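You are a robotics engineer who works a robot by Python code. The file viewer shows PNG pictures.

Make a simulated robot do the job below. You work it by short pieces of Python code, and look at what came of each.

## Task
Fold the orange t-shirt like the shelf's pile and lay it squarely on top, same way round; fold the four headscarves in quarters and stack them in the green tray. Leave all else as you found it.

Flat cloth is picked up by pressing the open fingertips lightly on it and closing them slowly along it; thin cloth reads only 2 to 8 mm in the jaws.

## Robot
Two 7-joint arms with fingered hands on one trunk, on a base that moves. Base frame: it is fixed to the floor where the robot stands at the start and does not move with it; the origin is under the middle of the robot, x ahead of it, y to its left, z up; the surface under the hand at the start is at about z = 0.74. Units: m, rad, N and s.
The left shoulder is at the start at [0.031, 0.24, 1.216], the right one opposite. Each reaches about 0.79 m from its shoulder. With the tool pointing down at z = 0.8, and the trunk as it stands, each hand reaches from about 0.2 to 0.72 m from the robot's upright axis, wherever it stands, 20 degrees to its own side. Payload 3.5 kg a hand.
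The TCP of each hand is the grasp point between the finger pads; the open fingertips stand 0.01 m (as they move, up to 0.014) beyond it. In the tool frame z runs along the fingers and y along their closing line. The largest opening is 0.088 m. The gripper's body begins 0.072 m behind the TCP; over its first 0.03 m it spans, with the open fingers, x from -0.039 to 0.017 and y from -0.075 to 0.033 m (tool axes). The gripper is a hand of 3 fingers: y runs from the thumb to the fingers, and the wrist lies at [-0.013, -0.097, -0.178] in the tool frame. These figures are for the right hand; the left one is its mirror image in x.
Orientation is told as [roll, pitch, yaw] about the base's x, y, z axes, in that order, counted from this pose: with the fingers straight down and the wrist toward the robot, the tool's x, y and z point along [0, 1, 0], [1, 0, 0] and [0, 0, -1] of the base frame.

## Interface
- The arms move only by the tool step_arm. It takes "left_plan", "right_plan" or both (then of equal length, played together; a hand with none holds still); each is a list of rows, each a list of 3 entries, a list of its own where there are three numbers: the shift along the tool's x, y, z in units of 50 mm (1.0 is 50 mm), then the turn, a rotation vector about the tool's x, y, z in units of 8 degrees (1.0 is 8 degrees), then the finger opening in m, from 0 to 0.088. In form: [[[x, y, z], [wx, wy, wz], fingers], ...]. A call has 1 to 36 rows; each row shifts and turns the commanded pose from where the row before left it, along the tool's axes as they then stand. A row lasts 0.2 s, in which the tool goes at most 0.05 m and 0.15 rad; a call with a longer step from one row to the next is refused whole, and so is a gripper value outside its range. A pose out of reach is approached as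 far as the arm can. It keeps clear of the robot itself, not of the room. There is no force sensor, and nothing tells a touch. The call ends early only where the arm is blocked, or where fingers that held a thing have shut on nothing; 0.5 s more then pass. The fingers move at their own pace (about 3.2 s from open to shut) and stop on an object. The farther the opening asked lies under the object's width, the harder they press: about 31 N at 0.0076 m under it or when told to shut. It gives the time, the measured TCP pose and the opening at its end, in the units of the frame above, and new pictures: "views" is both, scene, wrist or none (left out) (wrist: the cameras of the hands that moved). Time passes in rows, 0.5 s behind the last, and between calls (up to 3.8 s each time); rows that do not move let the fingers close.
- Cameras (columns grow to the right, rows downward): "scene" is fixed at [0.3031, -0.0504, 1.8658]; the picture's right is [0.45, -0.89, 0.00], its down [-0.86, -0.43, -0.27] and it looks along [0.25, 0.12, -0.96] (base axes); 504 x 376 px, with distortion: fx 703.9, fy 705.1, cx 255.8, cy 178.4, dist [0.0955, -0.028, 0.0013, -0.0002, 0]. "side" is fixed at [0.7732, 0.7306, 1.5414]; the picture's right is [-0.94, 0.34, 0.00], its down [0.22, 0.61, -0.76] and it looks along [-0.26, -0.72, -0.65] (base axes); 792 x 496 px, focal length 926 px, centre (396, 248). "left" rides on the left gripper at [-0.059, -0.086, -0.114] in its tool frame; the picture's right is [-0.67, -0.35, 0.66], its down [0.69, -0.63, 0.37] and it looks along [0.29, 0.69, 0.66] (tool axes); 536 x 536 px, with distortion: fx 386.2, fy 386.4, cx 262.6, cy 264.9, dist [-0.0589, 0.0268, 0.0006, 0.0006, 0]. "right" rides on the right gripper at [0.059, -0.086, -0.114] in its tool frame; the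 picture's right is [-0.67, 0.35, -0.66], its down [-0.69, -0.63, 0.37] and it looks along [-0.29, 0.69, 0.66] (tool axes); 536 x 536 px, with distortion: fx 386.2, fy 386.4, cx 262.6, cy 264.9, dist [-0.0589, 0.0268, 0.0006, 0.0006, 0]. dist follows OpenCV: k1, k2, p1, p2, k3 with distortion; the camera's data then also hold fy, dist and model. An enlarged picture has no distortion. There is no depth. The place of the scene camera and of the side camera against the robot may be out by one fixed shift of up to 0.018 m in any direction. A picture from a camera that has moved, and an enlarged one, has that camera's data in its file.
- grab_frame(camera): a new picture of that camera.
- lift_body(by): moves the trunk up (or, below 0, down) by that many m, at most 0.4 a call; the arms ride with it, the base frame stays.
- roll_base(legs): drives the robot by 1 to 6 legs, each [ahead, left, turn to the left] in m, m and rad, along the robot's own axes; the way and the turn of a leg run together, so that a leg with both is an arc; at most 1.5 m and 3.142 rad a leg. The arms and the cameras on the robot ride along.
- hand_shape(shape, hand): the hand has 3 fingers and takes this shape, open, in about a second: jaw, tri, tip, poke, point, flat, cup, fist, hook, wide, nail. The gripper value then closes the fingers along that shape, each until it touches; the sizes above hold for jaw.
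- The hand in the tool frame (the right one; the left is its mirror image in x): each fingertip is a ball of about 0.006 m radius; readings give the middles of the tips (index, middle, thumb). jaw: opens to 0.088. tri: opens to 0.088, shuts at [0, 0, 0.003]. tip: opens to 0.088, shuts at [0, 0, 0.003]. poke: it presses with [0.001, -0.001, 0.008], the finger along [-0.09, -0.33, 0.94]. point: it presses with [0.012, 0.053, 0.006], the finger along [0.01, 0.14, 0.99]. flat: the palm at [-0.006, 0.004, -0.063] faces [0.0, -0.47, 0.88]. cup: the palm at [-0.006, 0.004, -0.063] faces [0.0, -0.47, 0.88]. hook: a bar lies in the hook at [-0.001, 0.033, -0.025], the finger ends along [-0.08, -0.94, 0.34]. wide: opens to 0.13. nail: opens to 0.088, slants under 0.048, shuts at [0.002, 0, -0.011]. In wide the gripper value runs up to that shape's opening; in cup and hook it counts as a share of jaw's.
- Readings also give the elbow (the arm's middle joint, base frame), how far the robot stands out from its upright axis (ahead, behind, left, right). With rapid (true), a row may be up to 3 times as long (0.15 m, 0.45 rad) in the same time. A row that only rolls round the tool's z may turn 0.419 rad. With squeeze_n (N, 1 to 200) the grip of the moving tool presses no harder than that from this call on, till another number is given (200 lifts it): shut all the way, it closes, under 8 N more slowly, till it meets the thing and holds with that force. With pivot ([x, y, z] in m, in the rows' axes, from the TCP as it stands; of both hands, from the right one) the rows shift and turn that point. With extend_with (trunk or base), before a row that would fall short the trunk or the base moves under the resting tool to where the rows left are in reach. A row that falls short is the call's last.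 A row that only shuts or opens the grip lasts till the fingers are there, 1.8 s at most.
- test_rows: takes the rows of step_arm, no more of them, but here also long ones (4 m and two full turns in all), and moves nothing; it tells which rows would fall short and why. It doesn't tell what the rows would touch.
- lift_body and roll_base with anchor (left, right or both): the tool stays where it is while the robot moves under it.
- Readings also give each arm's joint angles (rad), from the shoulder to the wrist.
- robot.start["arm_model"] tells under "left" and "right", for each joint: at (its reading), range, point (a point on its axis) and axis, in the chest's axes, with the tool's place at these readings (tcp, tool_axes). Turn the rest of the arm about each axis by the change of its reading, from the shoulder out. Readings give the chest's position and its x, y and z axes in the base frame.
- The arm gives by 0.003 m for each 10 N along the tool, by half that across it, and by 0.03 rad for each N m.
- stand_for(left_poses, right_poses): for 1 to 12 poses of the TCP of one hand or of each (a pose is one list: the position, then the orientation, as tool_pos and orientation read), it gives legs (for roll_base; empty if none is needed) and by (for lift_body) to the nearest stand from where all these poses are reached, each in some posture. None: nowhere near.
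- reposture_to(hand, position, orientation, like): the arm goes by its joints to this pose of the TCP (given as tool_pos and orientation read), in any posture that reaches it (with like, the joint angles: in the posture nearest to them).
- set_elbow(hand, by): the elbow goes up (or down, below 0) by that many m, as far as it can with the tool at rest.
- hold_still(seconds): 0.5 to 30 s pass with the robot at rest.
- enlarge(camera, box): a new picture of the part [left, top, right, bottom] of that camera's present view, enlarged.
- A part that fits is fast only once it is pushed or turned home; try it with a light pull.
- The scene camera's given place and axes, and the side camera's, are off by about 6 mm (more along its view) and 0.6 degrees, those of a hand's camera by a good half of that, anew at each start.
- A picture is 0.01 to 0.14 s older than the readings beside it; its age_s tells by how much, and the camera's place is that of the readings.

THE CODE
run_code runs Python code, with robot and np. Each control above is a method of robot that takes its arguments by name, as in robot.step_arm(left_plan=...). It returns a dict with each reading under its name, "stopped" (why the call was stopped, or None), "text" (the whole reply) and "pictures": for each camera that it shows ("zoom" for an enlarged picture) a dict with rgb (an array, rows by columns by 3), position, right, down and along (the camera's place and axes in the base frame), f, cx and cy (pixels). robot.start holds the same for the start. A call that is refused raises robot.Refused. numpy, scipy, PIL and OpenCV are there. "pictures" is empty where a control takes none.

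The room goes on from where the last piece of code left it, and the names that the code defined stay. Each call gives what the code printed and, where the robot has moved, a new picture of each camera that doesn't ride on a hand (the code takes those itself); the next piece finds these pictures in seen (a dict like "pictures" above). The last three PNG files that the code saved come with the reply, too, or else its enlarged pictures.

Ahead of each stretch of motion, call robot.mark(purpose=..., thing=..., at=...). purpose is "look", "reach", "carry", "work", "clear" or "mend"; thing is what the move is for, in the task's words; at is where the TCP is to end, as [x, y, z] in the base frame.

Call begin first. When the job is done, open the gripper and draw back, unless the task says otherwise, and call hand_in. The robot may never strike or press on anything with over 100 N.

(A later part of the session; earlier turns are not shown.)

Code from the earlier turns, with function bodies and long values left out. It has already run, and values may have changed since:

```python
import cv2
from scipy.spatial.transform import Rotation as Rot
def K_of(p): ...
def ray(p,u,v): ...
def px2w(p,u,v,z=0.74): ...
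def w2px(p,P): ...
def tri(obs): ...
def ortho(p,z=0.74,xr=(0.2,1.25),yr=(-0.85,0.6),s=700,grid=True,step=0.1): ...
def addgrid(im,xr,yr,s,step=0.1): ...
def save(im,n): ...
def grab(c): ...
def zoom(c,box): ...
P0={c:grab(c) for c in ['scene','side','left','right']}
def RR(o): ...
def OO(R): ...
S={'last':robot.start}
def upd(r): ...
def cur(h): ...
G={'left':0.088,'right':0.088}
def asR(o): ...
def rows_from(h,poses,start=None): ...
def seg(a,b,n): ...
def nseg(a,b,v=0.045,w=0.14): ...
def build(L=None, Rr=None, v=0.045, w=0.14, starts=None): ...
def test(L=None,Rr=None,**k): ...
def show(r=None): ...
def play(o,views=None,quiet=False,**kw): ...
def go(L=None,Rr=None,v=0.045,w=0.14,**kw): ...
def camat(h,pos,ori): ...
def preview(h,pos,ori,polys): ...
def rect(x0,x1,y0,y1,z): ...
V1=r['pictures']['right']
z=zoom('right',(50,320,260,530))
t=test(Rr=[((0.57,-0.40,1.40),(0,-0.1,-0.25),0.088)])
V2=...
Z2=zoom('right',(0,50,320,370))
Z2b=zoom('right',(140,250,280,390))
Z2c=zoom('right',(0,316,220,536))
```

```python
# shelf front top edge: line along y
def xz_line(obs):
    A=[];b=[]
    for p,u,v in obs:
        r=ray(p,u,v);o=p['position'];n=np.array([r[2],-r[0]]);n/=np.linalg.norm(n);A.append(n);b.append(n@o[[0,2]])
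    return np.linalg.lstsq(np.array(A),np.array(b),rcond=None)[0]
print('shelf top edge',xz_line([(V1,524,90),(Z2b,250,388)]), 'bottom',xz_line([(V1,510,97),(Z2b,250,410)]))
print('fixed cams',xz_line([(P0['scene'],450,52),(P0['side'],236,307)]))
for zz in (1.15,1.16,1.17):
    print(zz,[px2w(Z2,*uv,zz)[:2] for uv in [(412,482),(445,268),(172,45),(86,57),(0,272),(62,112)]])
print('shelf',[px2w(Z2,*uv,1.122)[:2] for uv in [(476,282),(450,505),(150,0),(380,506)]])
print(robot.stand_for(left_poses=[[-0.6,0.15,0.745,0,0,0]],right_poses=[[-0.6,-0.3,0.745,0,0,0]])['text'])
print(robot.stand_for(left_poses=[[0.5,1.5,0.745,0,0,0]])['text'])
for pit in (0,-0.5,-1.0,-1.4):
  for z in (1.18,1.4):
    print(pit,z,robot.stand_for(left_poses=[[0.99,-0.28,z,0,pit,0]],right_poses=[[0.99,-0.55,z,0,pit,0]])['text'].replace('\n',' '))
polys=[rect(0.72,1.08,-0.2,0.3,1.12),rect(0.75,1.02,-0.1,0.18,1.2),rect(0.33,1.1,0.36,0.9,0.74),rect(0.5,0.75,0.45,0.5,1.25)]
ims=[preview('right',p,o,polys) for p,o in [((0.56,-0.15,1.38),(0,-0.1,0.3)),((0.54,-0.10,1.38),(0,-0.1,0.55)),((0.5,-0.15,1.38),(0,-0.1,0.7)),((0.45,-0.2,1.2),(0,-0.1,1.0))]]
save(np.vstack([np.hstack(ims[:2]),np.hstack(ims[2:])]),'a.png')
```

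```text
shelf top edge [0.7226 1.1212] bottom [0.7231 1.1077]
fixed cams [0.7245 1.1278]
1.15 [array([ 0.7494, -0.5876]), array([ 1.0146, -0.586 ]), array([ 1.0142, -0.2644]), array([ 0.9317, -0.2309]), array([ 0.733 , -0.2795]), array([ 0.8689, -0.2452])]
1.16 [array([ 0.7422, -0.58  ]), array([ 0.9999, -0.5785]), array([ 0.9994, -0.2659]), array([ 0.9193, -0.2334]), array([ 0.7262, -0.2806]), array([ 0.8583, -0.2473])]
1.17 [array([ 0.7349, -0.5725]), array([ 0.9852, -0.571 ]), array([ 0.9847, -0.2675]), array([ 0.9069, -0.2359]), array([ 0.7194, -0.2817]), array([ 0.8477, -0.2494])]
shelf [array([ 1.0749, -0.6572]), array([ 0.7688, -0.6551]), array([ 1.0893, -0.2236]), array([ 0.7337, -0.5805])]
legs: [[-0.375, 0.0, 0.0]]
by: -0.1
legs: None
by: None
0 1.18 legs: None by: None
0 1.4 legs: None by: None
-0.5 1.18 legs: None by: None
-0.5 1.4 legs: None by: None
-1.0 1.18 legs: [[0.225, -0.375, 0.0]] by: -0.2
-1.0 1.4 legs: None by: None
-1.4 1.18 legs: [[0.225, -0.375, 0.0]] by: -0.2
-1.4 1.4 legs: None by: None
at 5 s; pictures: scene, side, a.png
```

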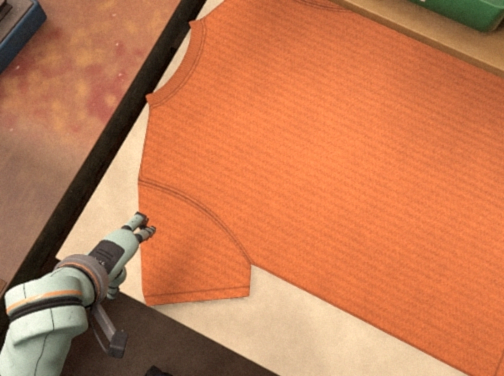

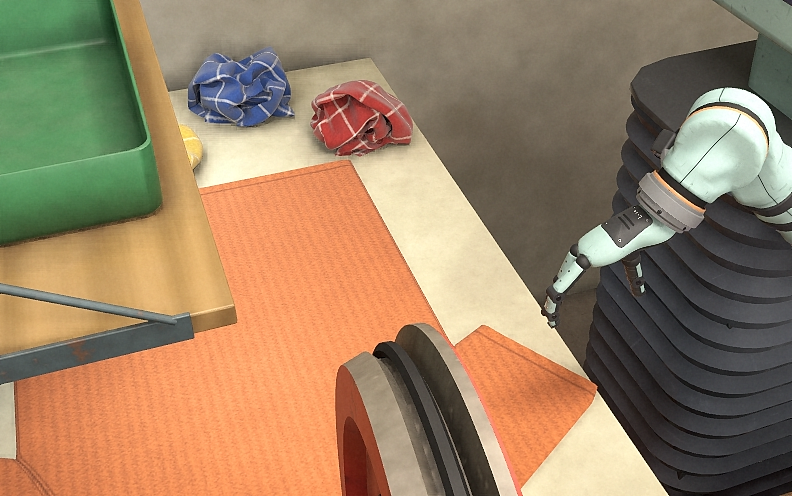

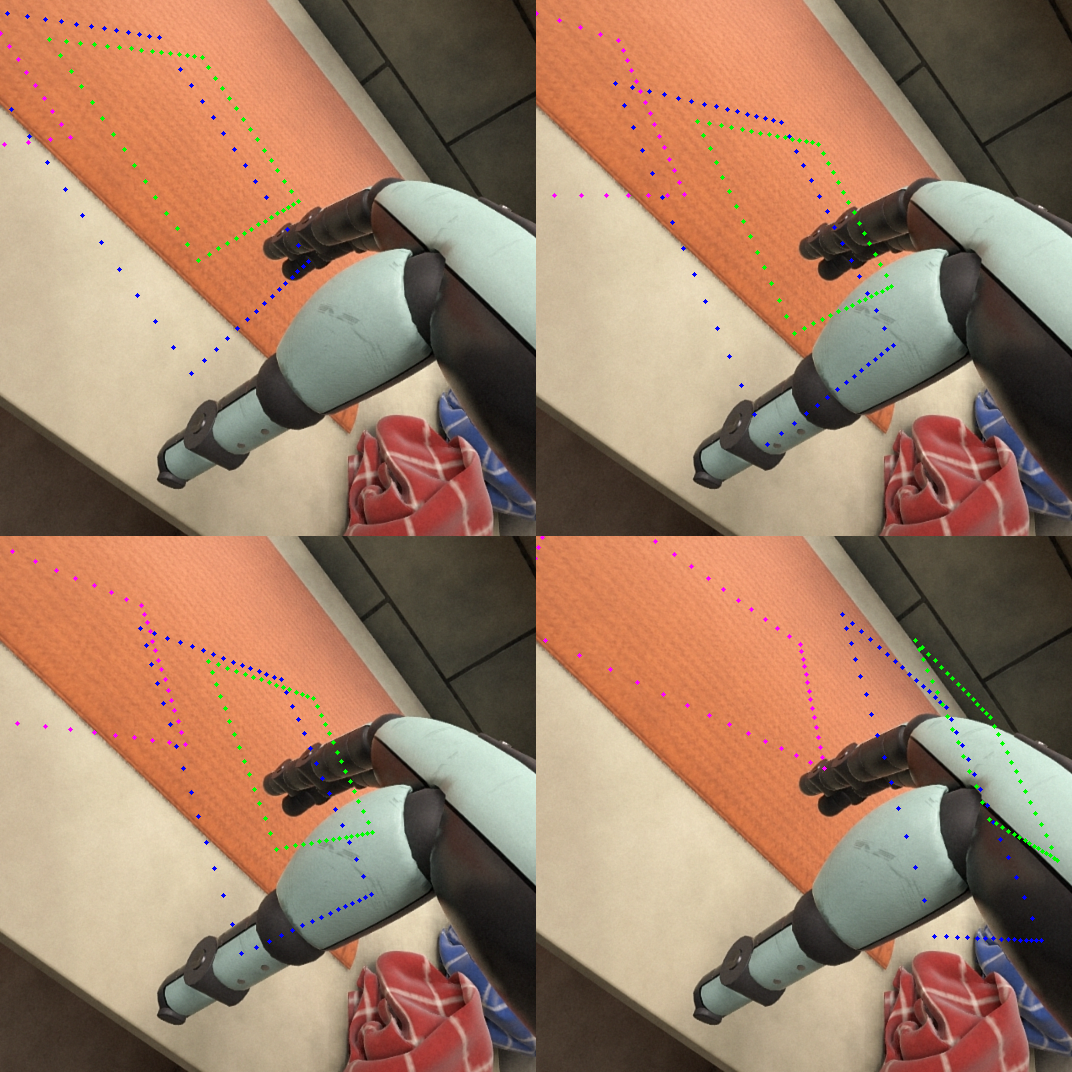

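```python
W=[((0.56,-0.17,1.38),(0,-0.1,0.40),0.088)]
t=test(Rr=W)
if 'every row is in reach' in t['text']:
    robot.mark(purpose='look',thing="the green tray and the fourth headscarf",at=[0.56,-0.17,1.38])
    r=go(Rr=W,views='wrist')
    V3=r['pictures']['right'];save(V3['rgb'],'a.png')
    save(ortho(V3,z=1.125,xr=(0.6,1.2),yr=(-0.3,0.5),s=1000),'b.png')
```

```text
every row is in reach
right fingertips at the last pose, as now bent (base frame): [[0.603, -0.146, 1.382], [0.609, -0.158, 1.381], [0.514, -0.189, 1.373]]
t 8.3 stopped None base [-0.0, -0.0002, 0.001] chest [-0.0069, -0.0008, 1.2198] travel [-0.293, 0.161]
  left [0.3666, 0.1707, 0.9063] [0.002, 0.002, 0.0] w 0.0877 elb [0.035, 0.197, 0.919] q [-0.014, -0.131, -0.169, 2.358, 0.464, -2.019, 0.695]
  right [0.5604, -0.1696, 1.3791] [-0.005, -0.105, 0.398] w 0.0877 elb [0.318, -0.346, 1.327] q [1.735, 0.826, -0.489, 1.257, 1.977, -2.185, 1.068]
at 8 s; pictures: scene, side, a.png, b.png
```

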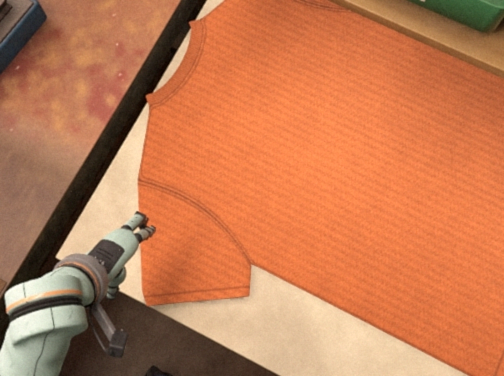

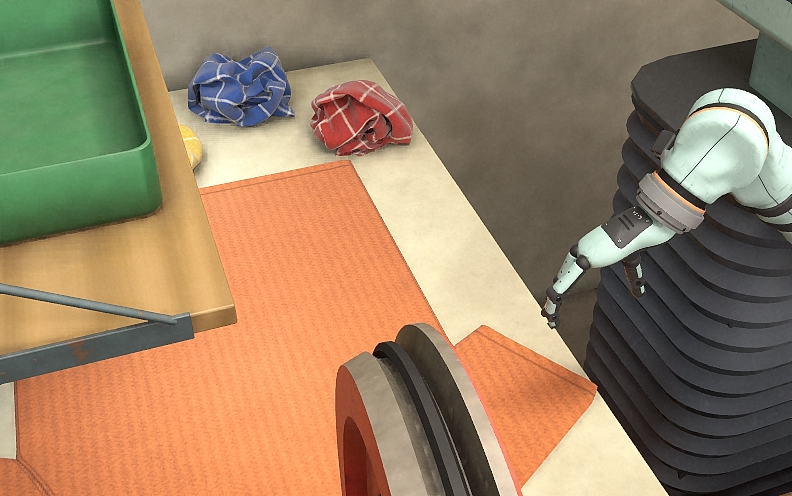

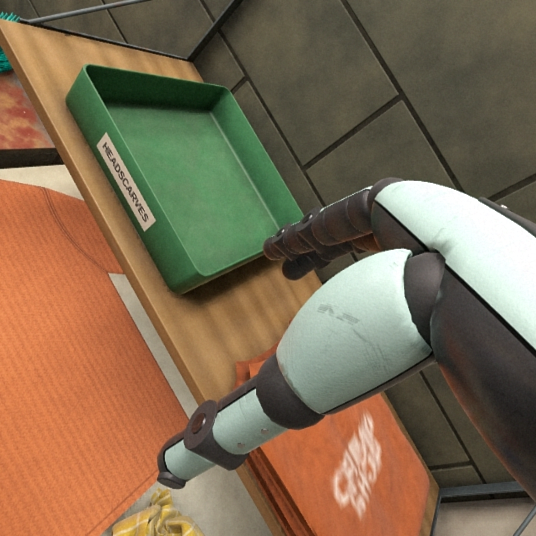

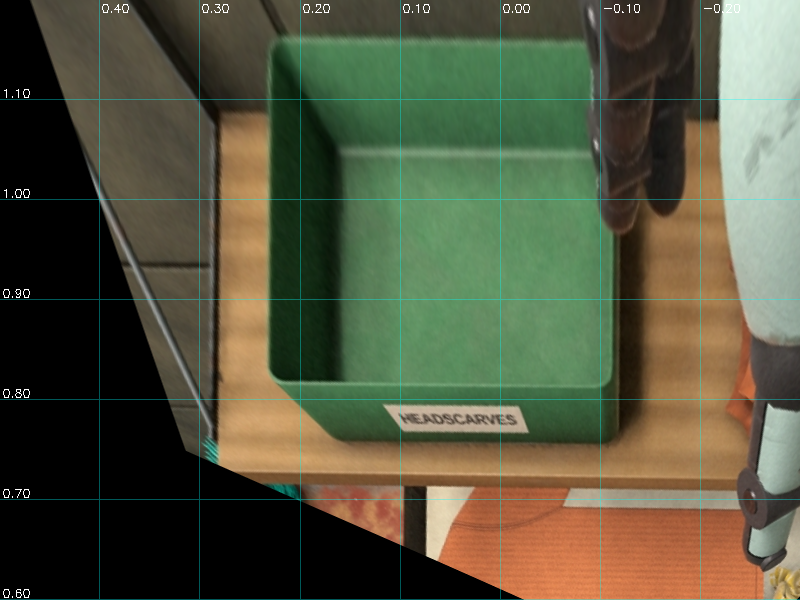

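```python
Z3=zoom('right',(0,0,90,90));save(Z3['rgb'],'a.png')
print(px2w(V3,5,40,0.76),V3['position'])
Z3b=zoom('right',(50,40,330,320));save(Z3b['rgb'],'b.png')
Z3c=zoom('right',(216,316,436,536));save(Z3c['rgb'],'c.png')
```

```text
[1.0097 0.656  0.76  ] [ 0.4483 -0.1522  1.4827]
at 8 s; pictures: a.png, b.png, c.png
```

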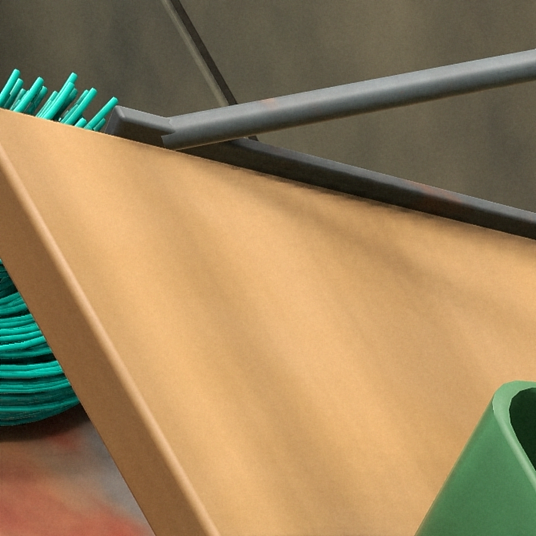

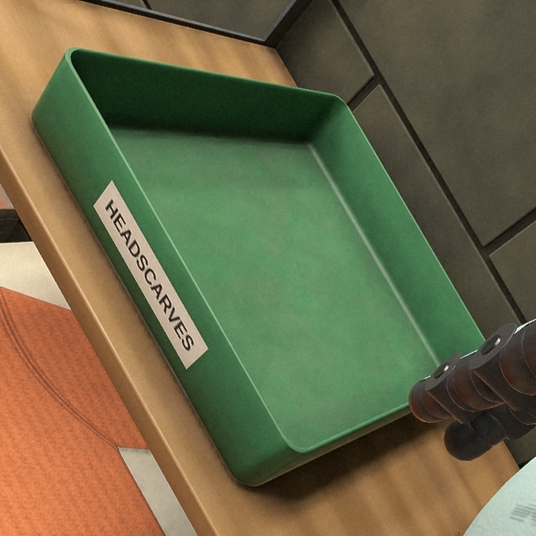

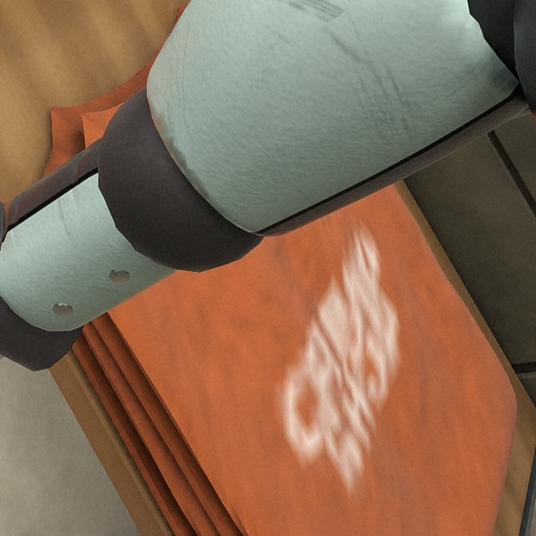

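```python
print('hem near corner',tri([(P0['right'],349,433),(V1,82,375)]))
print('with side',tri([(P0['right'],349,433),(V1,82,375),(P0['side'],351,160)]))
print('far hem corner',tri([(V1,153,56),(V2,52,279)]))
print('near armpit',tri([(P0['left'],496,175),(P0['scene'],251,264),(P0['side'],455,346)]))
print('far armpit',tri([(P0['left'],262,33),(V3,121,274),(P0['side'],17,459)]))
for nm,uv in dict(sleeveA=(495,418),sleeveA2=(470,417),shoulder=(270,328),armpit=(496,175)).items(): print(nm,px2w(P0['left'],*uv,0.742))
for nm,uv in dict(sleeveA=(147,304),sleeveB=(250,295),shoulder=(138,180),armpit=(251,264),col1=(146,96),col2=(190,22),tabcorner=(55,257)).items(): print('scene',nm,px2w(P0['scene'],*uv,0.742))
for nm,uv in dict(sleeveA=(597,387),sleeveB=(484,325),armpit=(455,346),hem=(351,160),tabcorner=(371,58)).items(): print('side',nm,px2w(P0['side'],*uv,0.742))
AM=robot.start['arm_model']
def fk(h,q):
    m=AM[h];T=np.eye(4);pts=[];axs=[]
    for i in range(7):
        a=np.array(m['axis'][i]);a=a/np.linalg.norm(a);p=np.array(m['point'][i])
        pts.append(T[:3,:3]@p+T[:3,3]);axs.append(T[:3,:3]@a)
        th=q[i]-m['at'][i];Kx=np.array([[0,-a[2],a[1]],[a[2],0,-a[0]],[-a[1],a[0],0]])
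        Ri=np.eye(3)+np.sin(th)*Kx+(1-np.cos(th))*Kx@Kx
        Ti=np.eye(4);Ti[:3,:3]=Ri;Ti[:3,3]=p-Ri@p;T=T@Ti
    return T[:3,:3]@np.array(m['tcp'])+T[:3,3],T[:3,:3]@np.array(m['tool_axes']).T,np.array(pts),np.array(axs)
def chest(r=None):
    r=r or S['last'];return np.array(r['chest position']),np.array(r['chest axes']).T
c,C=chest()
p,R,pts,_=fk('right',S['last']['right_joint angles']);print(c+C@p,OO(C@R));print(c+pts@C.T)
for h in ('left',):
    print(robot.stand_for(left_poses=[[0.35,0.15,0.75,0,0,0],[0.58,0.15,0.97,0,0,0],[0.81,0.15,0.755,0,-0.3,0]],right_poses=[[0.46,-0.36,0.75,0,0,0],[0.7,-0.36,0.755,0,-0.3,0]])['text'])
    print(robot.stand_for(left_poses=[[0.35,0.15,0.75,0,0,0],[0.86,0.15,0.75,0,0,0]],right_poses=[[0.35,-0.3,0.75,0,0,0],[0.73,-0.36,0.75,0,0,0]])['text'])
```

```text
hem near corner (array([ 0.454 , -0.3798,  0.7422]), array([0.0009, 0.0009]))
with side (array([ 0.4511, -0.3767,  0.743 ]), array([0.0019, 0.004 , 0.0055]))
far hem corner (array([ 0.9217, -0.381 ,  0.7645]), array([0.0023, 0.0023]))
near armpit (array([0.4543, 0.0363, 0.7473]), array([0.0044, 0.0042, 0.0059]))
far armpit (array([0.961 , 0.0245, 0.7457]), array([0.0044, 0.0196, 0.0171]))
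sleeveA [0.3316 0.1469 0.742 ]
sleeveA2 [0.3398 0.1584 0.742 ]
shoulder [0.5012 0.2576 0.742 ]
armpit [0.4583 0.0301 0.742 ]
scene sleeveA [0.3299 0.1547 0.742 ]
scene sleeveB [0.4149 0.0163 0.742 ]
scene shoulder [0.4995 0.2672 0.742 ]
scene armpit [0.4593 0.0371 0.742 ]
scene col1 [0.6359 0.3283 0.742 ]
scene col2 [0.7932 0.3272 0.742 ]
scene tabcorner [0.3293 0.3217 0.742 ]
side sleeveA [0.3219 0.1508 0.742 ]
side sleeveB [0.4022 0.0166 0.742 ]
side armpit [0.4489 0.0371 0.742 ]
side hem [ 0.4481 -0.3711  0.742 ]
side tabcorner [ 0.3199 -0.6572  0.742 ]
[ 0.559  -0.1698  1.3815] [-0.0058 -0.1079  0.3975]
[[ 0.0319 -0.1737  1.218 ]
 [ 0.053  -0.2342  1.2387]
 [ 0.1316 -0.2738  1.2588]
 [ 0.3193 -0.3472  1.3272]
 [ 0.3787 -0.3204  1.3975]
 [ 0.457  -0.2253  1.5479]
 [ 0.4918 -0.2109  1.5078]]
legs: [[0.15, -0.225, 0.0], [0.0, 0.0, -0.524]]
by: -0.2
legs: None
by: None
at 8 s; pictures: scene, side
```

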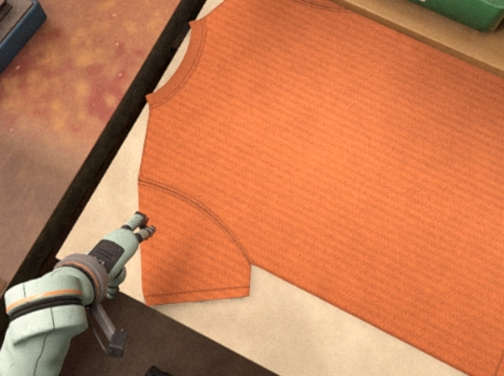

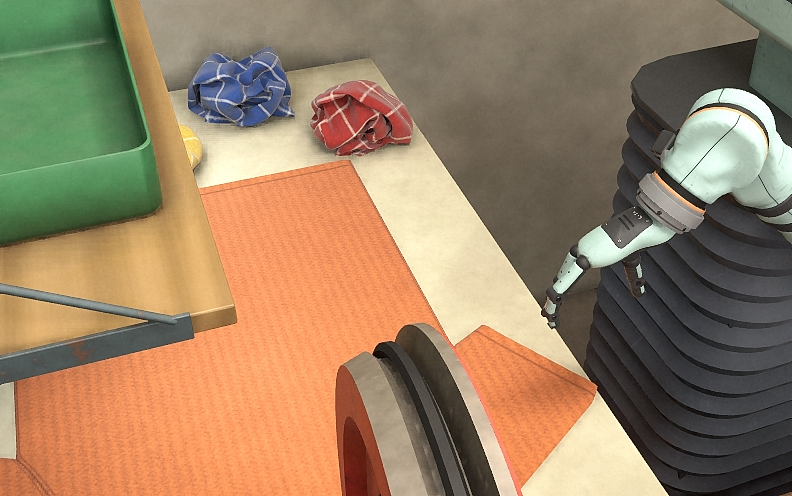

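```python
best=[]
for zz in np.arange(1.13,1.19,0.004):
    a=ortho(Z2,zz,(0.77,0.97),(-0.5,-0.38),1500,False)[...,2].astype(np.float32);b=ortho(Z3c,zz,(0.77,0.97),(-0.5,-0.38),1500,False)[...,2].astype(np.float32)
    res=cv2.matchTemplate(b,a[15:-15,15:-15],cv2.TM_CCOEFF_NORMED);_,mx,_,loc=cv2.minMaxLoc(res)
    print(round(zz,3),round(float(res[15,15]),3),round(mx,3),loc)
from scipy.optimize import least_squares
def ik(h,p,R,ch=None,q0=None,tries=6,seed=0,margin=0.03):
    c,C=ch or chest();pl=C.T@(np.array(p)-c);Rl=C.T@asR(R)
    rg=np.array(AM[h]['range']);lo,hi=rg[:,0]+margin,rg[:,1]-margin;rng=np.random.default_rng(seed)
    q0=np.array(q0 if q0 is not None else AM[h]['at']);bst=None
    for k in range(tries):
        q=np.clip(q0+(rng.normal(size=7)*0.7 if k else 0),lo+1e-3,hi-1e-3)
        for it in range(80):
            pp,Q,pts,ax=fk(h,q);e=np.r_[pl-pp,0.2*Rot.from_matrix(Rl@Q.T).as_rotvec()]
            if np.linalg.norm(e)<3e-4: break
            J=np.vstack([np.cross(ax,pp-pts).T,0.2*ax.T]);Jm=J.copy()
            for _ in range(3):
                dq=Jm.T@np.linalg.solve(Jm@Jm.T+2e-4*np.eye(6),e)
                bad=((q<=lo+1e-6)&(dq<0))|((q>=hi-1e-6)&(dq>0))
                if not bad.any(): break
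                Jm[:,bad]=0
            dq*=min(1,0.4/np.abs(dq).max());q=np.clip(q+dq,lo,hi)
        er=np.linalg.norm(e)
        if bst is None or er<bst[0]: bst=(er,q,c+pts@C.T)
        if er<1e-3: break
    return bst
save(ortho(Z2,1.158,(0.68,1.08),(-0.65,-0.18),1800,True,0.05),'a.png')
```

```text
1.13 0.505 0.829 (30, 13)
1.134 0.525 0.905 (30, 15)
1.138 0.567 0.955 (30, 16)
1.142 0.642 0.963 (28, 18)
1.146 0.737 0.965 (25, 19)
1.15 0.82 0.967 (22, 20)
1.154 0.859 0.968 (19, 21)
1.158 0.841 0.969 (15, 22)
1.162 0.785 0.971 (12, 24)
1.166 0.718 0.973 (9, 25)
1.17 0.651 0.974 (6, 26)
1.174 0.586 0.974 (2, 27)
1.178 0.532 0.974 (0, 29)
1.182 0.502 0.933 (0, 30)
1.186 0.493 0.841 (0, 30)
1.19 0.493 0.744 (0, 30)
at 8 s; pictures: a.png
```

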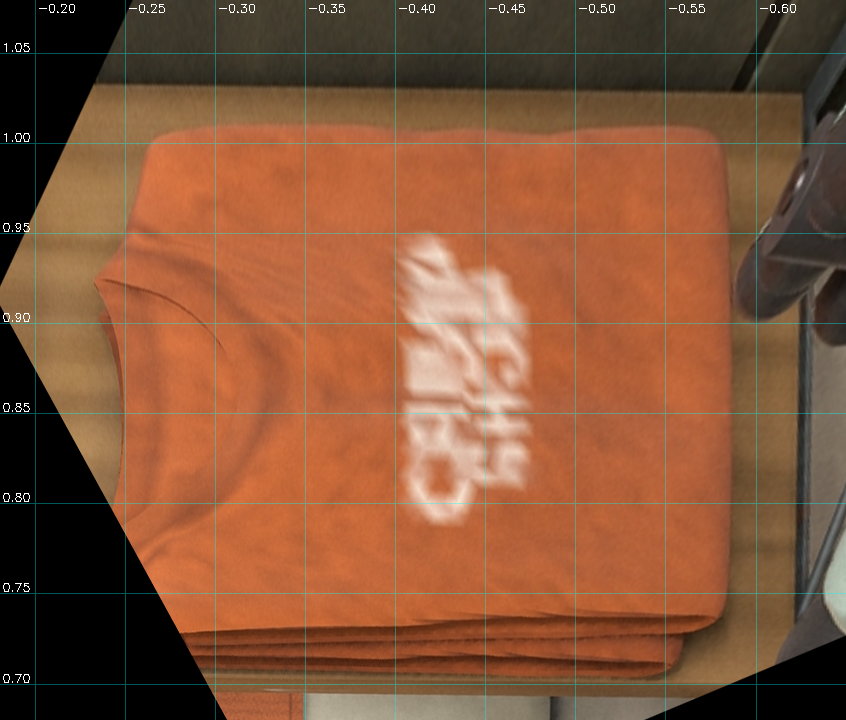

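```python
W=[((0.42,-0.20,1.20),(0,-0.15,1.05),0.06)]
t=test(Rr=W)
if 'every row is in reach' in t['text']:
    robot.mark(purpose='look',thing="the bench at the left: room for the arm and the fourth headscarf",at=[0.42,-0.20,1.20])
    r=go(Rr=W,views='wrist')
    V4=r['pictures']['right'];save(V4['rgb'],'a.png')
```

```text
every row is in reach
right fingertips at the last pose, as now bent (base frame): [[0.439, -0.155, 1.206], [0.452, -0.161, 1.205], [0.395, -0.243, 1.192]]
t 10.0 stopped None base [-0.0, -0.0002, 0.001] chest [-0.0067, -0.0017, 1.217] travel [-0.293, 0.161]
  left [0.3668, 0.1702, 0.9065] [0.002, 0.004, 0.0] w 0.0877 elb [0.037, 0.194, 0.916] q [-0.005, -0.138, -0.164, 2.365, 0.469, -2.035, 0.695]
  right [0.42, -0.2012, 1.2006] [-0.002, -0.154, 1.054] w 0.061 elb [0.245, -0.455, 1.146] q [0.906, 0.979, -0.024, 2.033, 2.299, -2.0, 0.632]
at 10 s; pictures: scene, side, a.png
```

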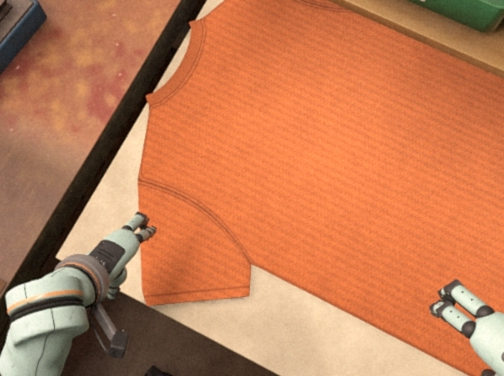

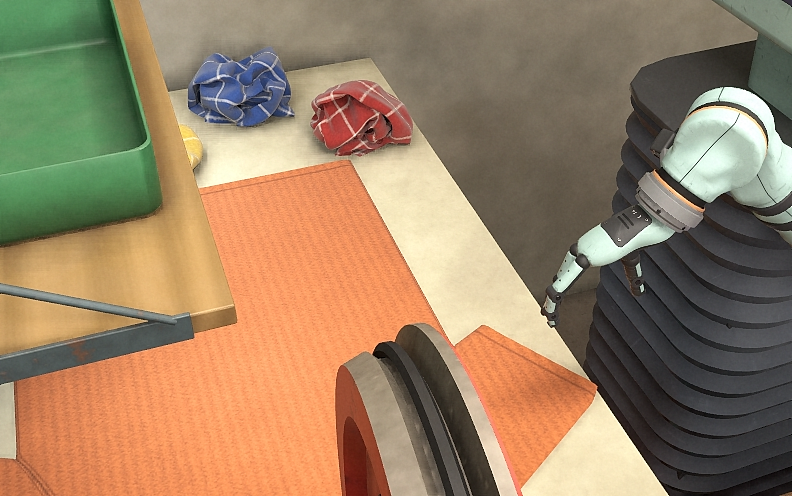

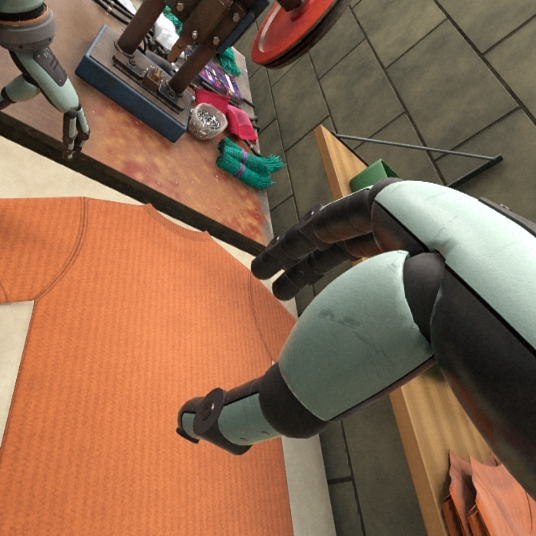

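```python
Z4=zoom('right',(100,0,300,200));save(Z4['rgb'],'a.png')
Z4b=zoom('right',(160,20,280,140));save(Z4b['rgb'],'b.png')
print(px2w(V4,75,72,0.74),px2w(V4,172,143,0.74))
print(tri([(V4,275,66),(P0['side'],440,420)]))
print(ray(V4,275,66),ray(V4,345,5),V4['position'])
save(ortho(V4,0.742,(0.3,1.15),(-0.3,0.7),900),'c.png')
```

```text
[0.4243 0.608  0.74  ] [0.6836 0.5645 0.74  ]
(array([0.6401, 0.4009, 1.1074]), array([0.0128, 0.0128]))
[ 0.438   0.8628 -0.2524] [ 0.4636  0.8838 -0.0633] [ 0.3186 -0.2605  1.2996]
at 10 s; pictures: a.png, b.png, c.png
```

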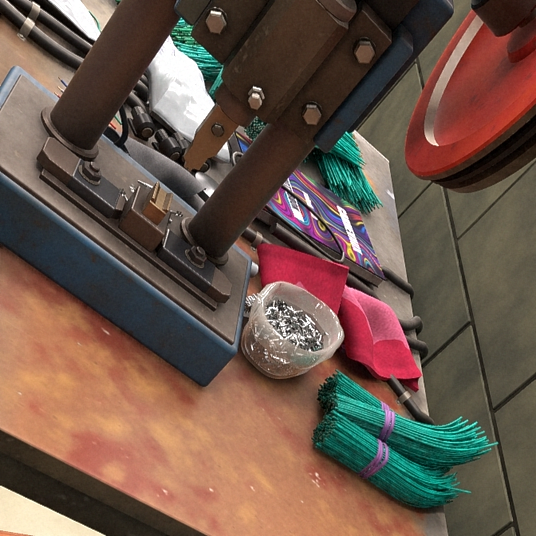

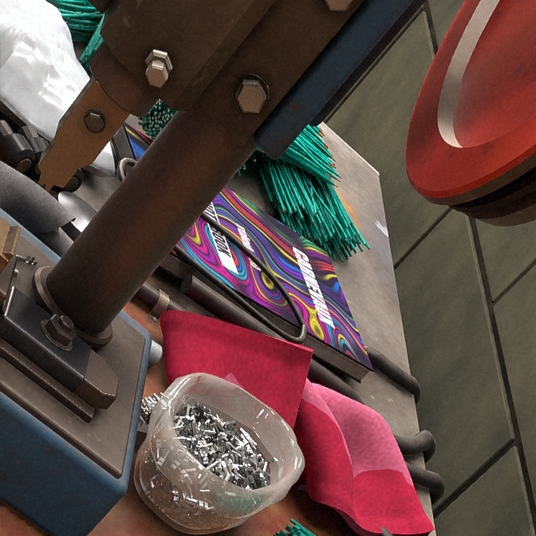

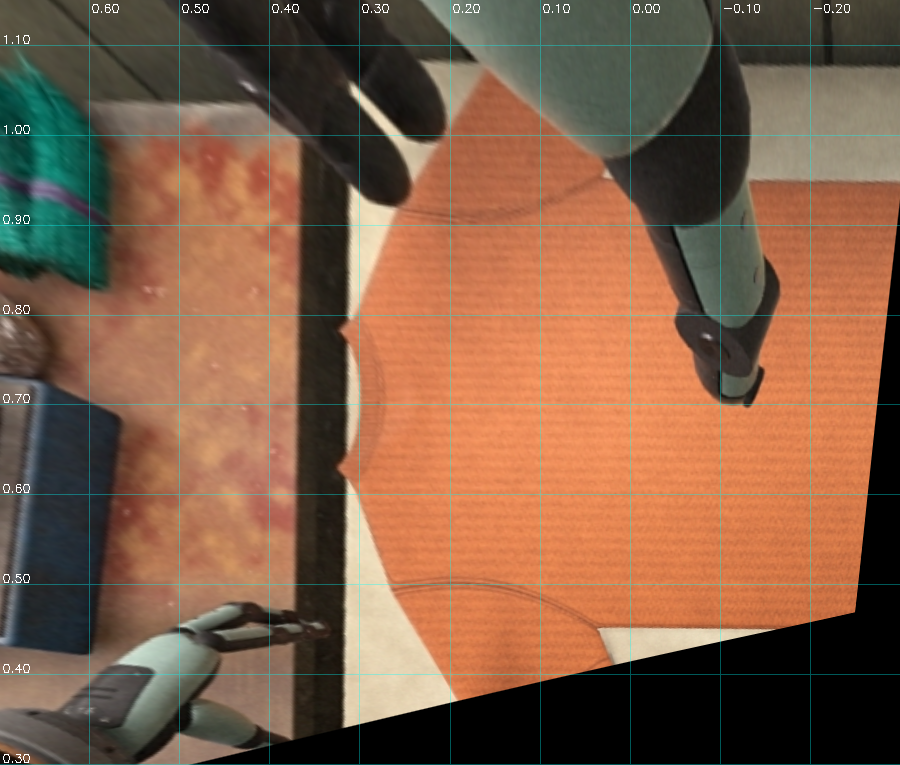

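```python
robot.mark(purpose='reach',thing="the orange t-shirt's near sleeve and hem corner",at=[0.365,0.145,0.75])
r=upd(robot.lift_body(by=-0.11));show(r);print(r['text'])
```

```text
t 11.9 stopped None base [-0.0, -0.0002, 0.001] chest [0.0305, -0.0009, 1.104] travel [-0.183, 0.271]
  left [0.366, 0.1703, 0.7981] [-0.002, -0.002, 0.002] w 0.0877 elb [0.073, 0.302, 0.801] q [0.112, 0.241, -0.333, 2.51, 0.691, -2.182, 1.185]
  right [0.4188, -0.2008, 1.0917] [-0.002, -0.148, 1.054] w 0.061 elb [0.202, -0.515, 1.137] q [1.047, 1.532, -0.272, 2.161, 2.374, -1.382, 0.328]
time: 11.9
left_tool_pos: [0.366, 0.1703, 0.7981]
left_orientation: [-0.002, -0.002, 0.002]
left_gripper_width: 0.0877
left_shape: jaw
left_fingertips: [[-0.005, 0.0485, 0.002], [0.0089, 0.0503, 0.0028], [-0.0005, -0.0503, 0.0008]]
left_joint angles: [0.112, 0.241, -0.333, 2.51, 0.691, -2.182, 1.185]
left_elbow: [0.073, 0.302, 0.801]
right_tool_pos: [0.4188, -0.2008, 1.0917]
right_orientation: [-0.002, -0.148, 1.054]
right_gripper_width: 0.061
right_shape: jaw
right_fingertips: [[0.0054, 0.0354, 0.0035], [-0.0086, 0.0358, 0.0037], [-0.0001, -0.0361, 0.003]]
right_joint angles: [1.047, 1.532, -0.272, 2.161, 2.374, -1.382, 0.328]
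right_elbow: [0.202, -0.515, 1.137]
trunk travel left (down, up): [-0.183, 0.271]
robot x, y, heading: [-0.0, -0.0002, 0.001]
stands out: [0.46, 0.23, 0.36, 0.58]
chest position: [0.0305, -0.0009, 1.104]
chest axes: [[0.9808, 0.0002, -0.195], [0.0, 1.0, 0.0008], [0.195, -0.0008, 0.9808]]
at 12 s; pictures: scene, side
```

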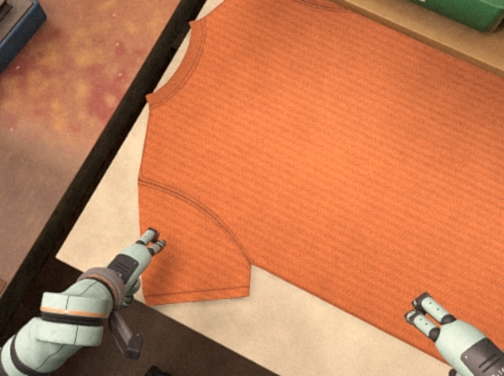

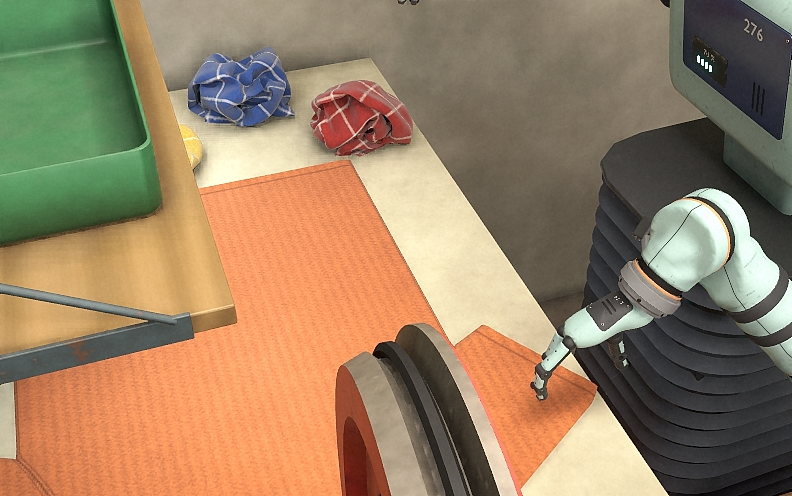

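```python
L=[((0.375,0.15,0.785),(0,0,0),0.05),((0.375,0.145,0.762),(0,0,0),0.05)]
Rr=[((0.487,-0.345,0.85),(0,0,0.1),0.048),((0.487,-0.358,0.762),(0,0,0),0.048)]
t=test(L,Rr)
if 'every row is in reach' in t['text']:
    robot.mark(purpose='reach',thing="the orange t-shirt's near sleeve and hem corner",at=[0.487,-0.358,0.75])
    r=go(L,Rr,views='wrist')
    A1=r['pictures'];save(np.hstack([A1['left']['rgb'],A1['right']['rgb']]),'a.png')
    print(r['left_fingertips'],r['right_fingertips'])
```

```text
every row is in reach
left fingertips at the last pose, as now bent (base frame): [[0.424, 0.141, 0.759], [0.425, 0.155, 0.758], [0.325, 0.146, 0.761]]
right fingertips at the last pose, as now bent (base frame): [[0.523, -0.351, 0.756], [0.523, -0.365, 0.757], [0.451, -0.356, 0.757]]
t 14.8 stopped None base [-0.0, -0.0002, 0.001] chest [0.0306, -0.001, 1.1047] travel [-0.183, 0.271]
  left [0.3754, 0.1454, 0.7616] [0.004, 0.002, -0.004] w 0.0496 elb [0.074, 0.309, 0.803] q [0.119, 0.278, -0.457, 2.381, 0.531, -1.995, 1.192]
  right [0.4868, -0.3561, 0.7594] [0.004, 0.002, 0.003] w 0.0466 elb [0.15, -0.517, 1.004] q [0.394, 1.279, -0.531, 1.965, 0.972, -1.054, 1.143]
[[-0.0044, 0.0311, 0.0037], [0.0096, 0.0314, 0.0033], [0.0001, -0.0305, 0.0033]] [[0.0047, 0.0293, 0.0029], [-0.0095, 0.0303, 0.0026], [0.0008, -0.0305, 0.0022]]
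at 15 s; pictures: scene, side, a.png
```

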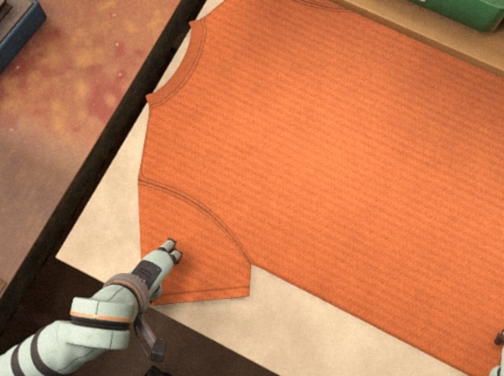

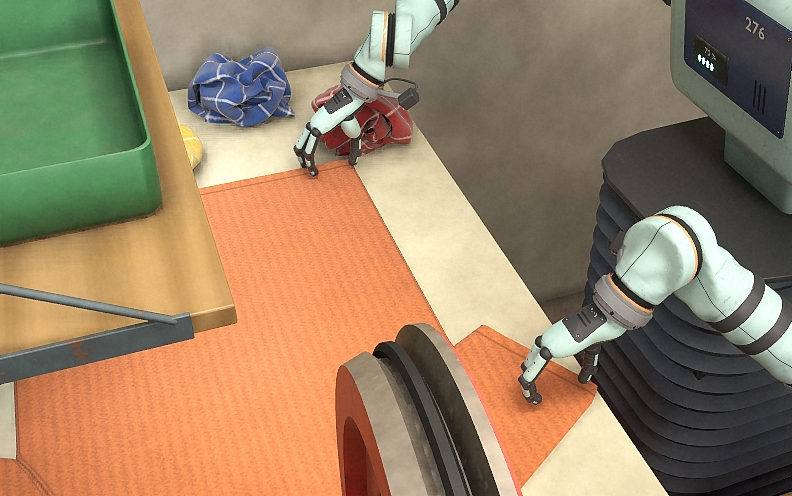

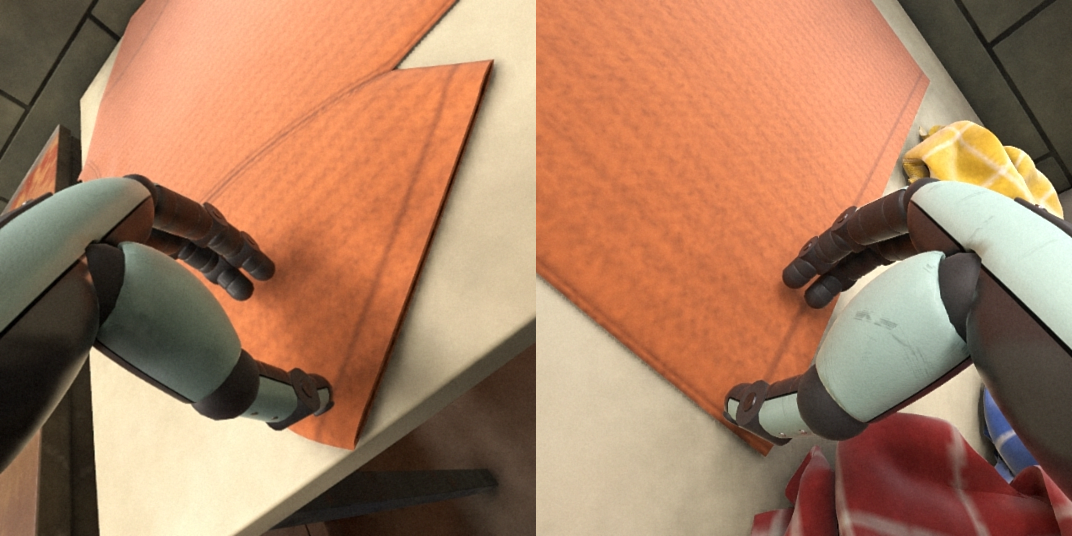

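```python
print('sleeve A',tri([(P0['left'],495,418),(A1['left'],354,448)]))
print('armpit',tri([(P0['left'],496,175),(A1['left'],393,70)]))
print('hem',tri([(V1,82,375),(P0['right'],349,433),(A1['right'],766-536,455)]))
for z in (0.74,0.744,0.748): print(z,px2w(A1['left'],354,448,z),px2w(A1['left'],492,60,z),px2w(A1['right'],230,455,z),px2w(A1['right'],0,273,z),px2w(A1['right'],393,82,z))
save(np.hstack([zoom('left',(270,340,400,470))['rgb'],zoom('right',(140,350,270,480))['rgb']]),'a.png')
```

```text
sleeve A (array([0.3309, 0.1471, 0.7422]), array([0.0007, 0.0007]))
armpit (array([0.4584, 0.0301, 0.7419]), array([0., 0.]))
hem (array([ 0.4535, -0.3797,  0.7422]), array([0.0014, 0.0006, 0.0009]))
0.74 [0.3309 0.1483 0.74  ] [0.4168 0.0092 0.74  ] [ 0.4533 -0.381   0.74  ] [ 0.4531 -0.2771  0.74  ] [ 0.9705 -0.3891  0.74  ]
0.744 [0.3296 0.1465 0.744 ] [0.413  0.0116 0.744 ] [ 0.4518 -0.3785  0.744 ] [ 0.4515 -0.2777  0.744 ] [ 0.9534 -0.3864  0.744 ]
0.748 [0.3284 0.1446 0.748 ] [0.4092 0.0139 0.748 ] [ 0.4502 -0.376   0.748 ] [ 0.45   -0.2783  0.748 ] [ 0.9364 -0.3836  0.748 ]
at 15 s; pictures: a.png
```

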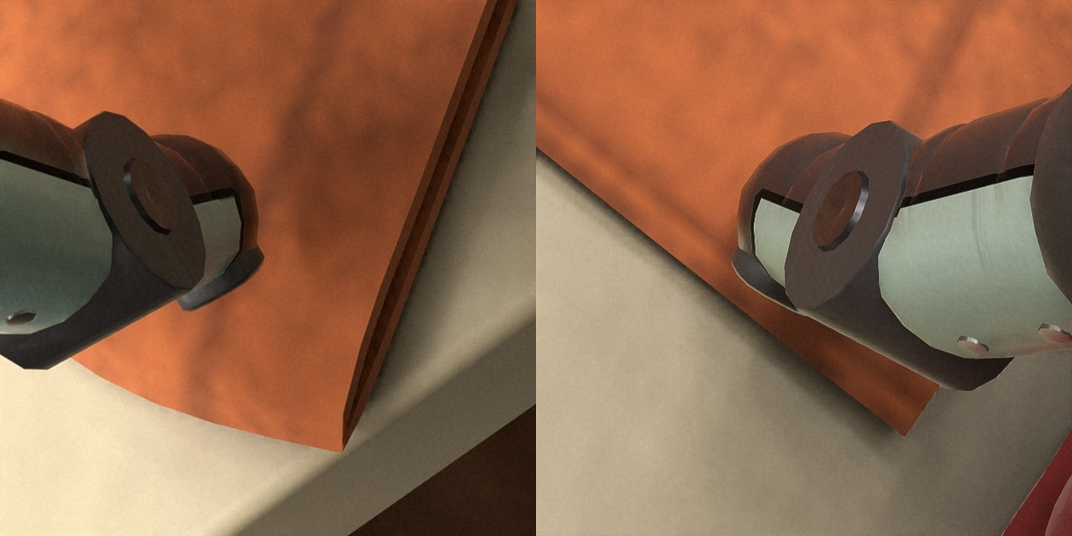

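```python
robot.mark(purpose='reach',thing="the orange t-shirt's near sleeve and hem corner",at=[0.485,-0.358,0.749])
r=go([((0.373,0.146,0.7485),(0,0,0),0.05)],[((0.485,-0.358,0.7485),(0,0,0),0.048)],v=0.008)
print(r['left_fingertips'],r['right_fingertips'])
o={'left':[((0.373,0.146,0.7485),(0,0,0),0.0)]*2,'right':[((0.485,-0.358,0.7485),(0,0,0),0.0)]*2}
r=play(o,views='wrist');print(r['left_fingertips'],r['right_fingertips'])
def wr(r,n='a.png'):
    save(np.hstack([r['pictures'][h]['rgb'] for h in ('left','right') if h in r['pictures']]),n)
wr(r)
```

```text
t 15.7 stopped None base [-0.0, -0.0002, 0.001] chest [0.0296, -0.0009, 1.105] travel [-0.183, 0.271]
  left [0.3731, 0.1466, 0.7507] [0.002, -0.002, -0.005] w 0.0502 elb [0.069, 0.318, 0.806] q [0.101, 0.307, -0.475, 2.36, 0.494, -1.925, 1.189]
  right [0.4856, -0.3579, 0.7511] [-0.004, -0.005, -0.005] w 0.0469 elb [0.149, -0.515, 0.997] q [0.38, 1.258, -0.534, 1.953, 0.932, -1.047, 1.15]
[[-0.0043, 0.032, 0.0037], [0.009, 0.0315, 0.0029], [0.0, -0.0311, 0.0021]] [[0.0047, 0.0293, 0.0029], [-0.0091, 0.0311, 0.0029], [0.0008, -0.0305, 0.0022]]
t 16.6 stopped None base [-0.0, -0.0002, 0.001] chest [0.0287, -0.0005, 1.1049] travel [-0.183, 0.271]
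  left [0.373, 0.1454, 0.7506] [-0.004, 0.0, 0.005] w 0.0406 elb [0.069, 0.315, 0.805] q [0.101, 0.298, -0.475, 2.356, 0.49, -1.93, 1.196]
  right [0.4862, -0.3579, 0.7512] [0.005, -0.007, 0.003] w 0.0348 elb [0.149, -0.516, 0.998] q [0.382, 1.262, -0.534, 1.944, 0.941, -1.026, 1.129]
[[-0.0047, 0.0263, 0.0036], [0.0085, 0.0243, 0.003], [0.0007, -0.0273, 0.0017]] [[0.0046, 0.0256, 0.0033], [-0.01, 0.022, 0.0031], [0.0001, -0.0219, 0.002]]
at 17 s; pictures: scene, side, a.png
```

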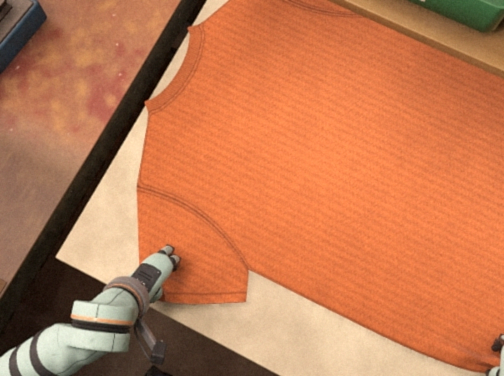

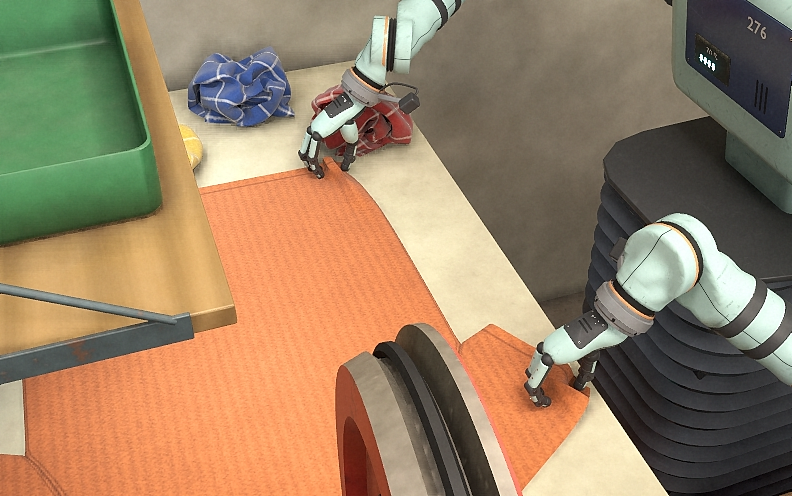

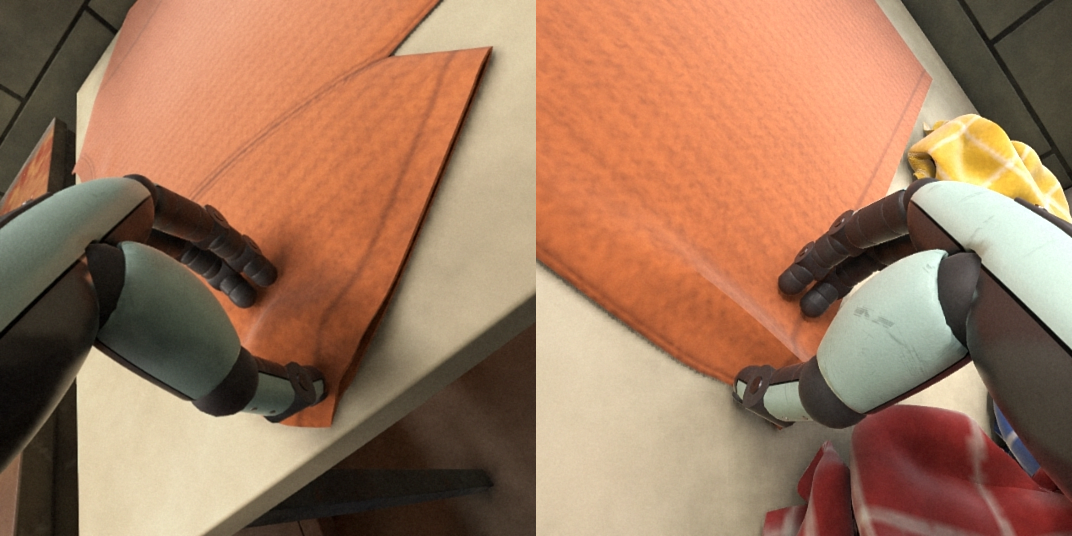

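```python
def grip(views=None,quiet=False,n=1,**k):
    kw={}
    if 'squeeze_n' in k: kw['squeeze_n']=k.pop('squeeze_n')
    args={h+'_plan':[[[0,0,0],[0,0,0],float(g)]]*n for h,g in k.items()}
    if views: args['views']=views
    r=upd(robot.step_arm(**args,**kw))
    for h in k: G[h]=k[h]
    if not quiet: show(r)
    return r
r=grip(left=0,right=0,views='wrist');wr(r);print(r['left_fingertips'],r['right_fingertips'])
```

```text
t 19.5 stopped None base [-0.0, -0.0002, 0.001] chest [0.0278, -0.0005, 1.1049] travel [-0.183, 0.271]
  left [0.372, 0.1453, 0.7508] [-0.004, 0.005, 0.005] w 0.0 elb [0.069, 0.314, 0.804] q [0.103, 0.293, -0.471, 2.354, 0.499, -1.941, 1.196]
  right [0.4847, -0.3574, 0.7509] [0.005, 0.002, 0.004] w 0.0007 elb [0.15, -0.515, 0.998] q [0.386, 1.262, -0.538, 1.943, 0.951, -1.033, 1.127]
[[-0.0061, 0.0022, 0.0031], [0.0086, -0.0004, 0.0033], [-0.0002, -0.0078, 0.0027]] [[0.0046, 0.0097, 0.0031], [-0.0116, 0.0078, 0.0029], [0.0003, -0.0024, 0.0034]]
at 20 s; pictures: scene, side, a.png
```

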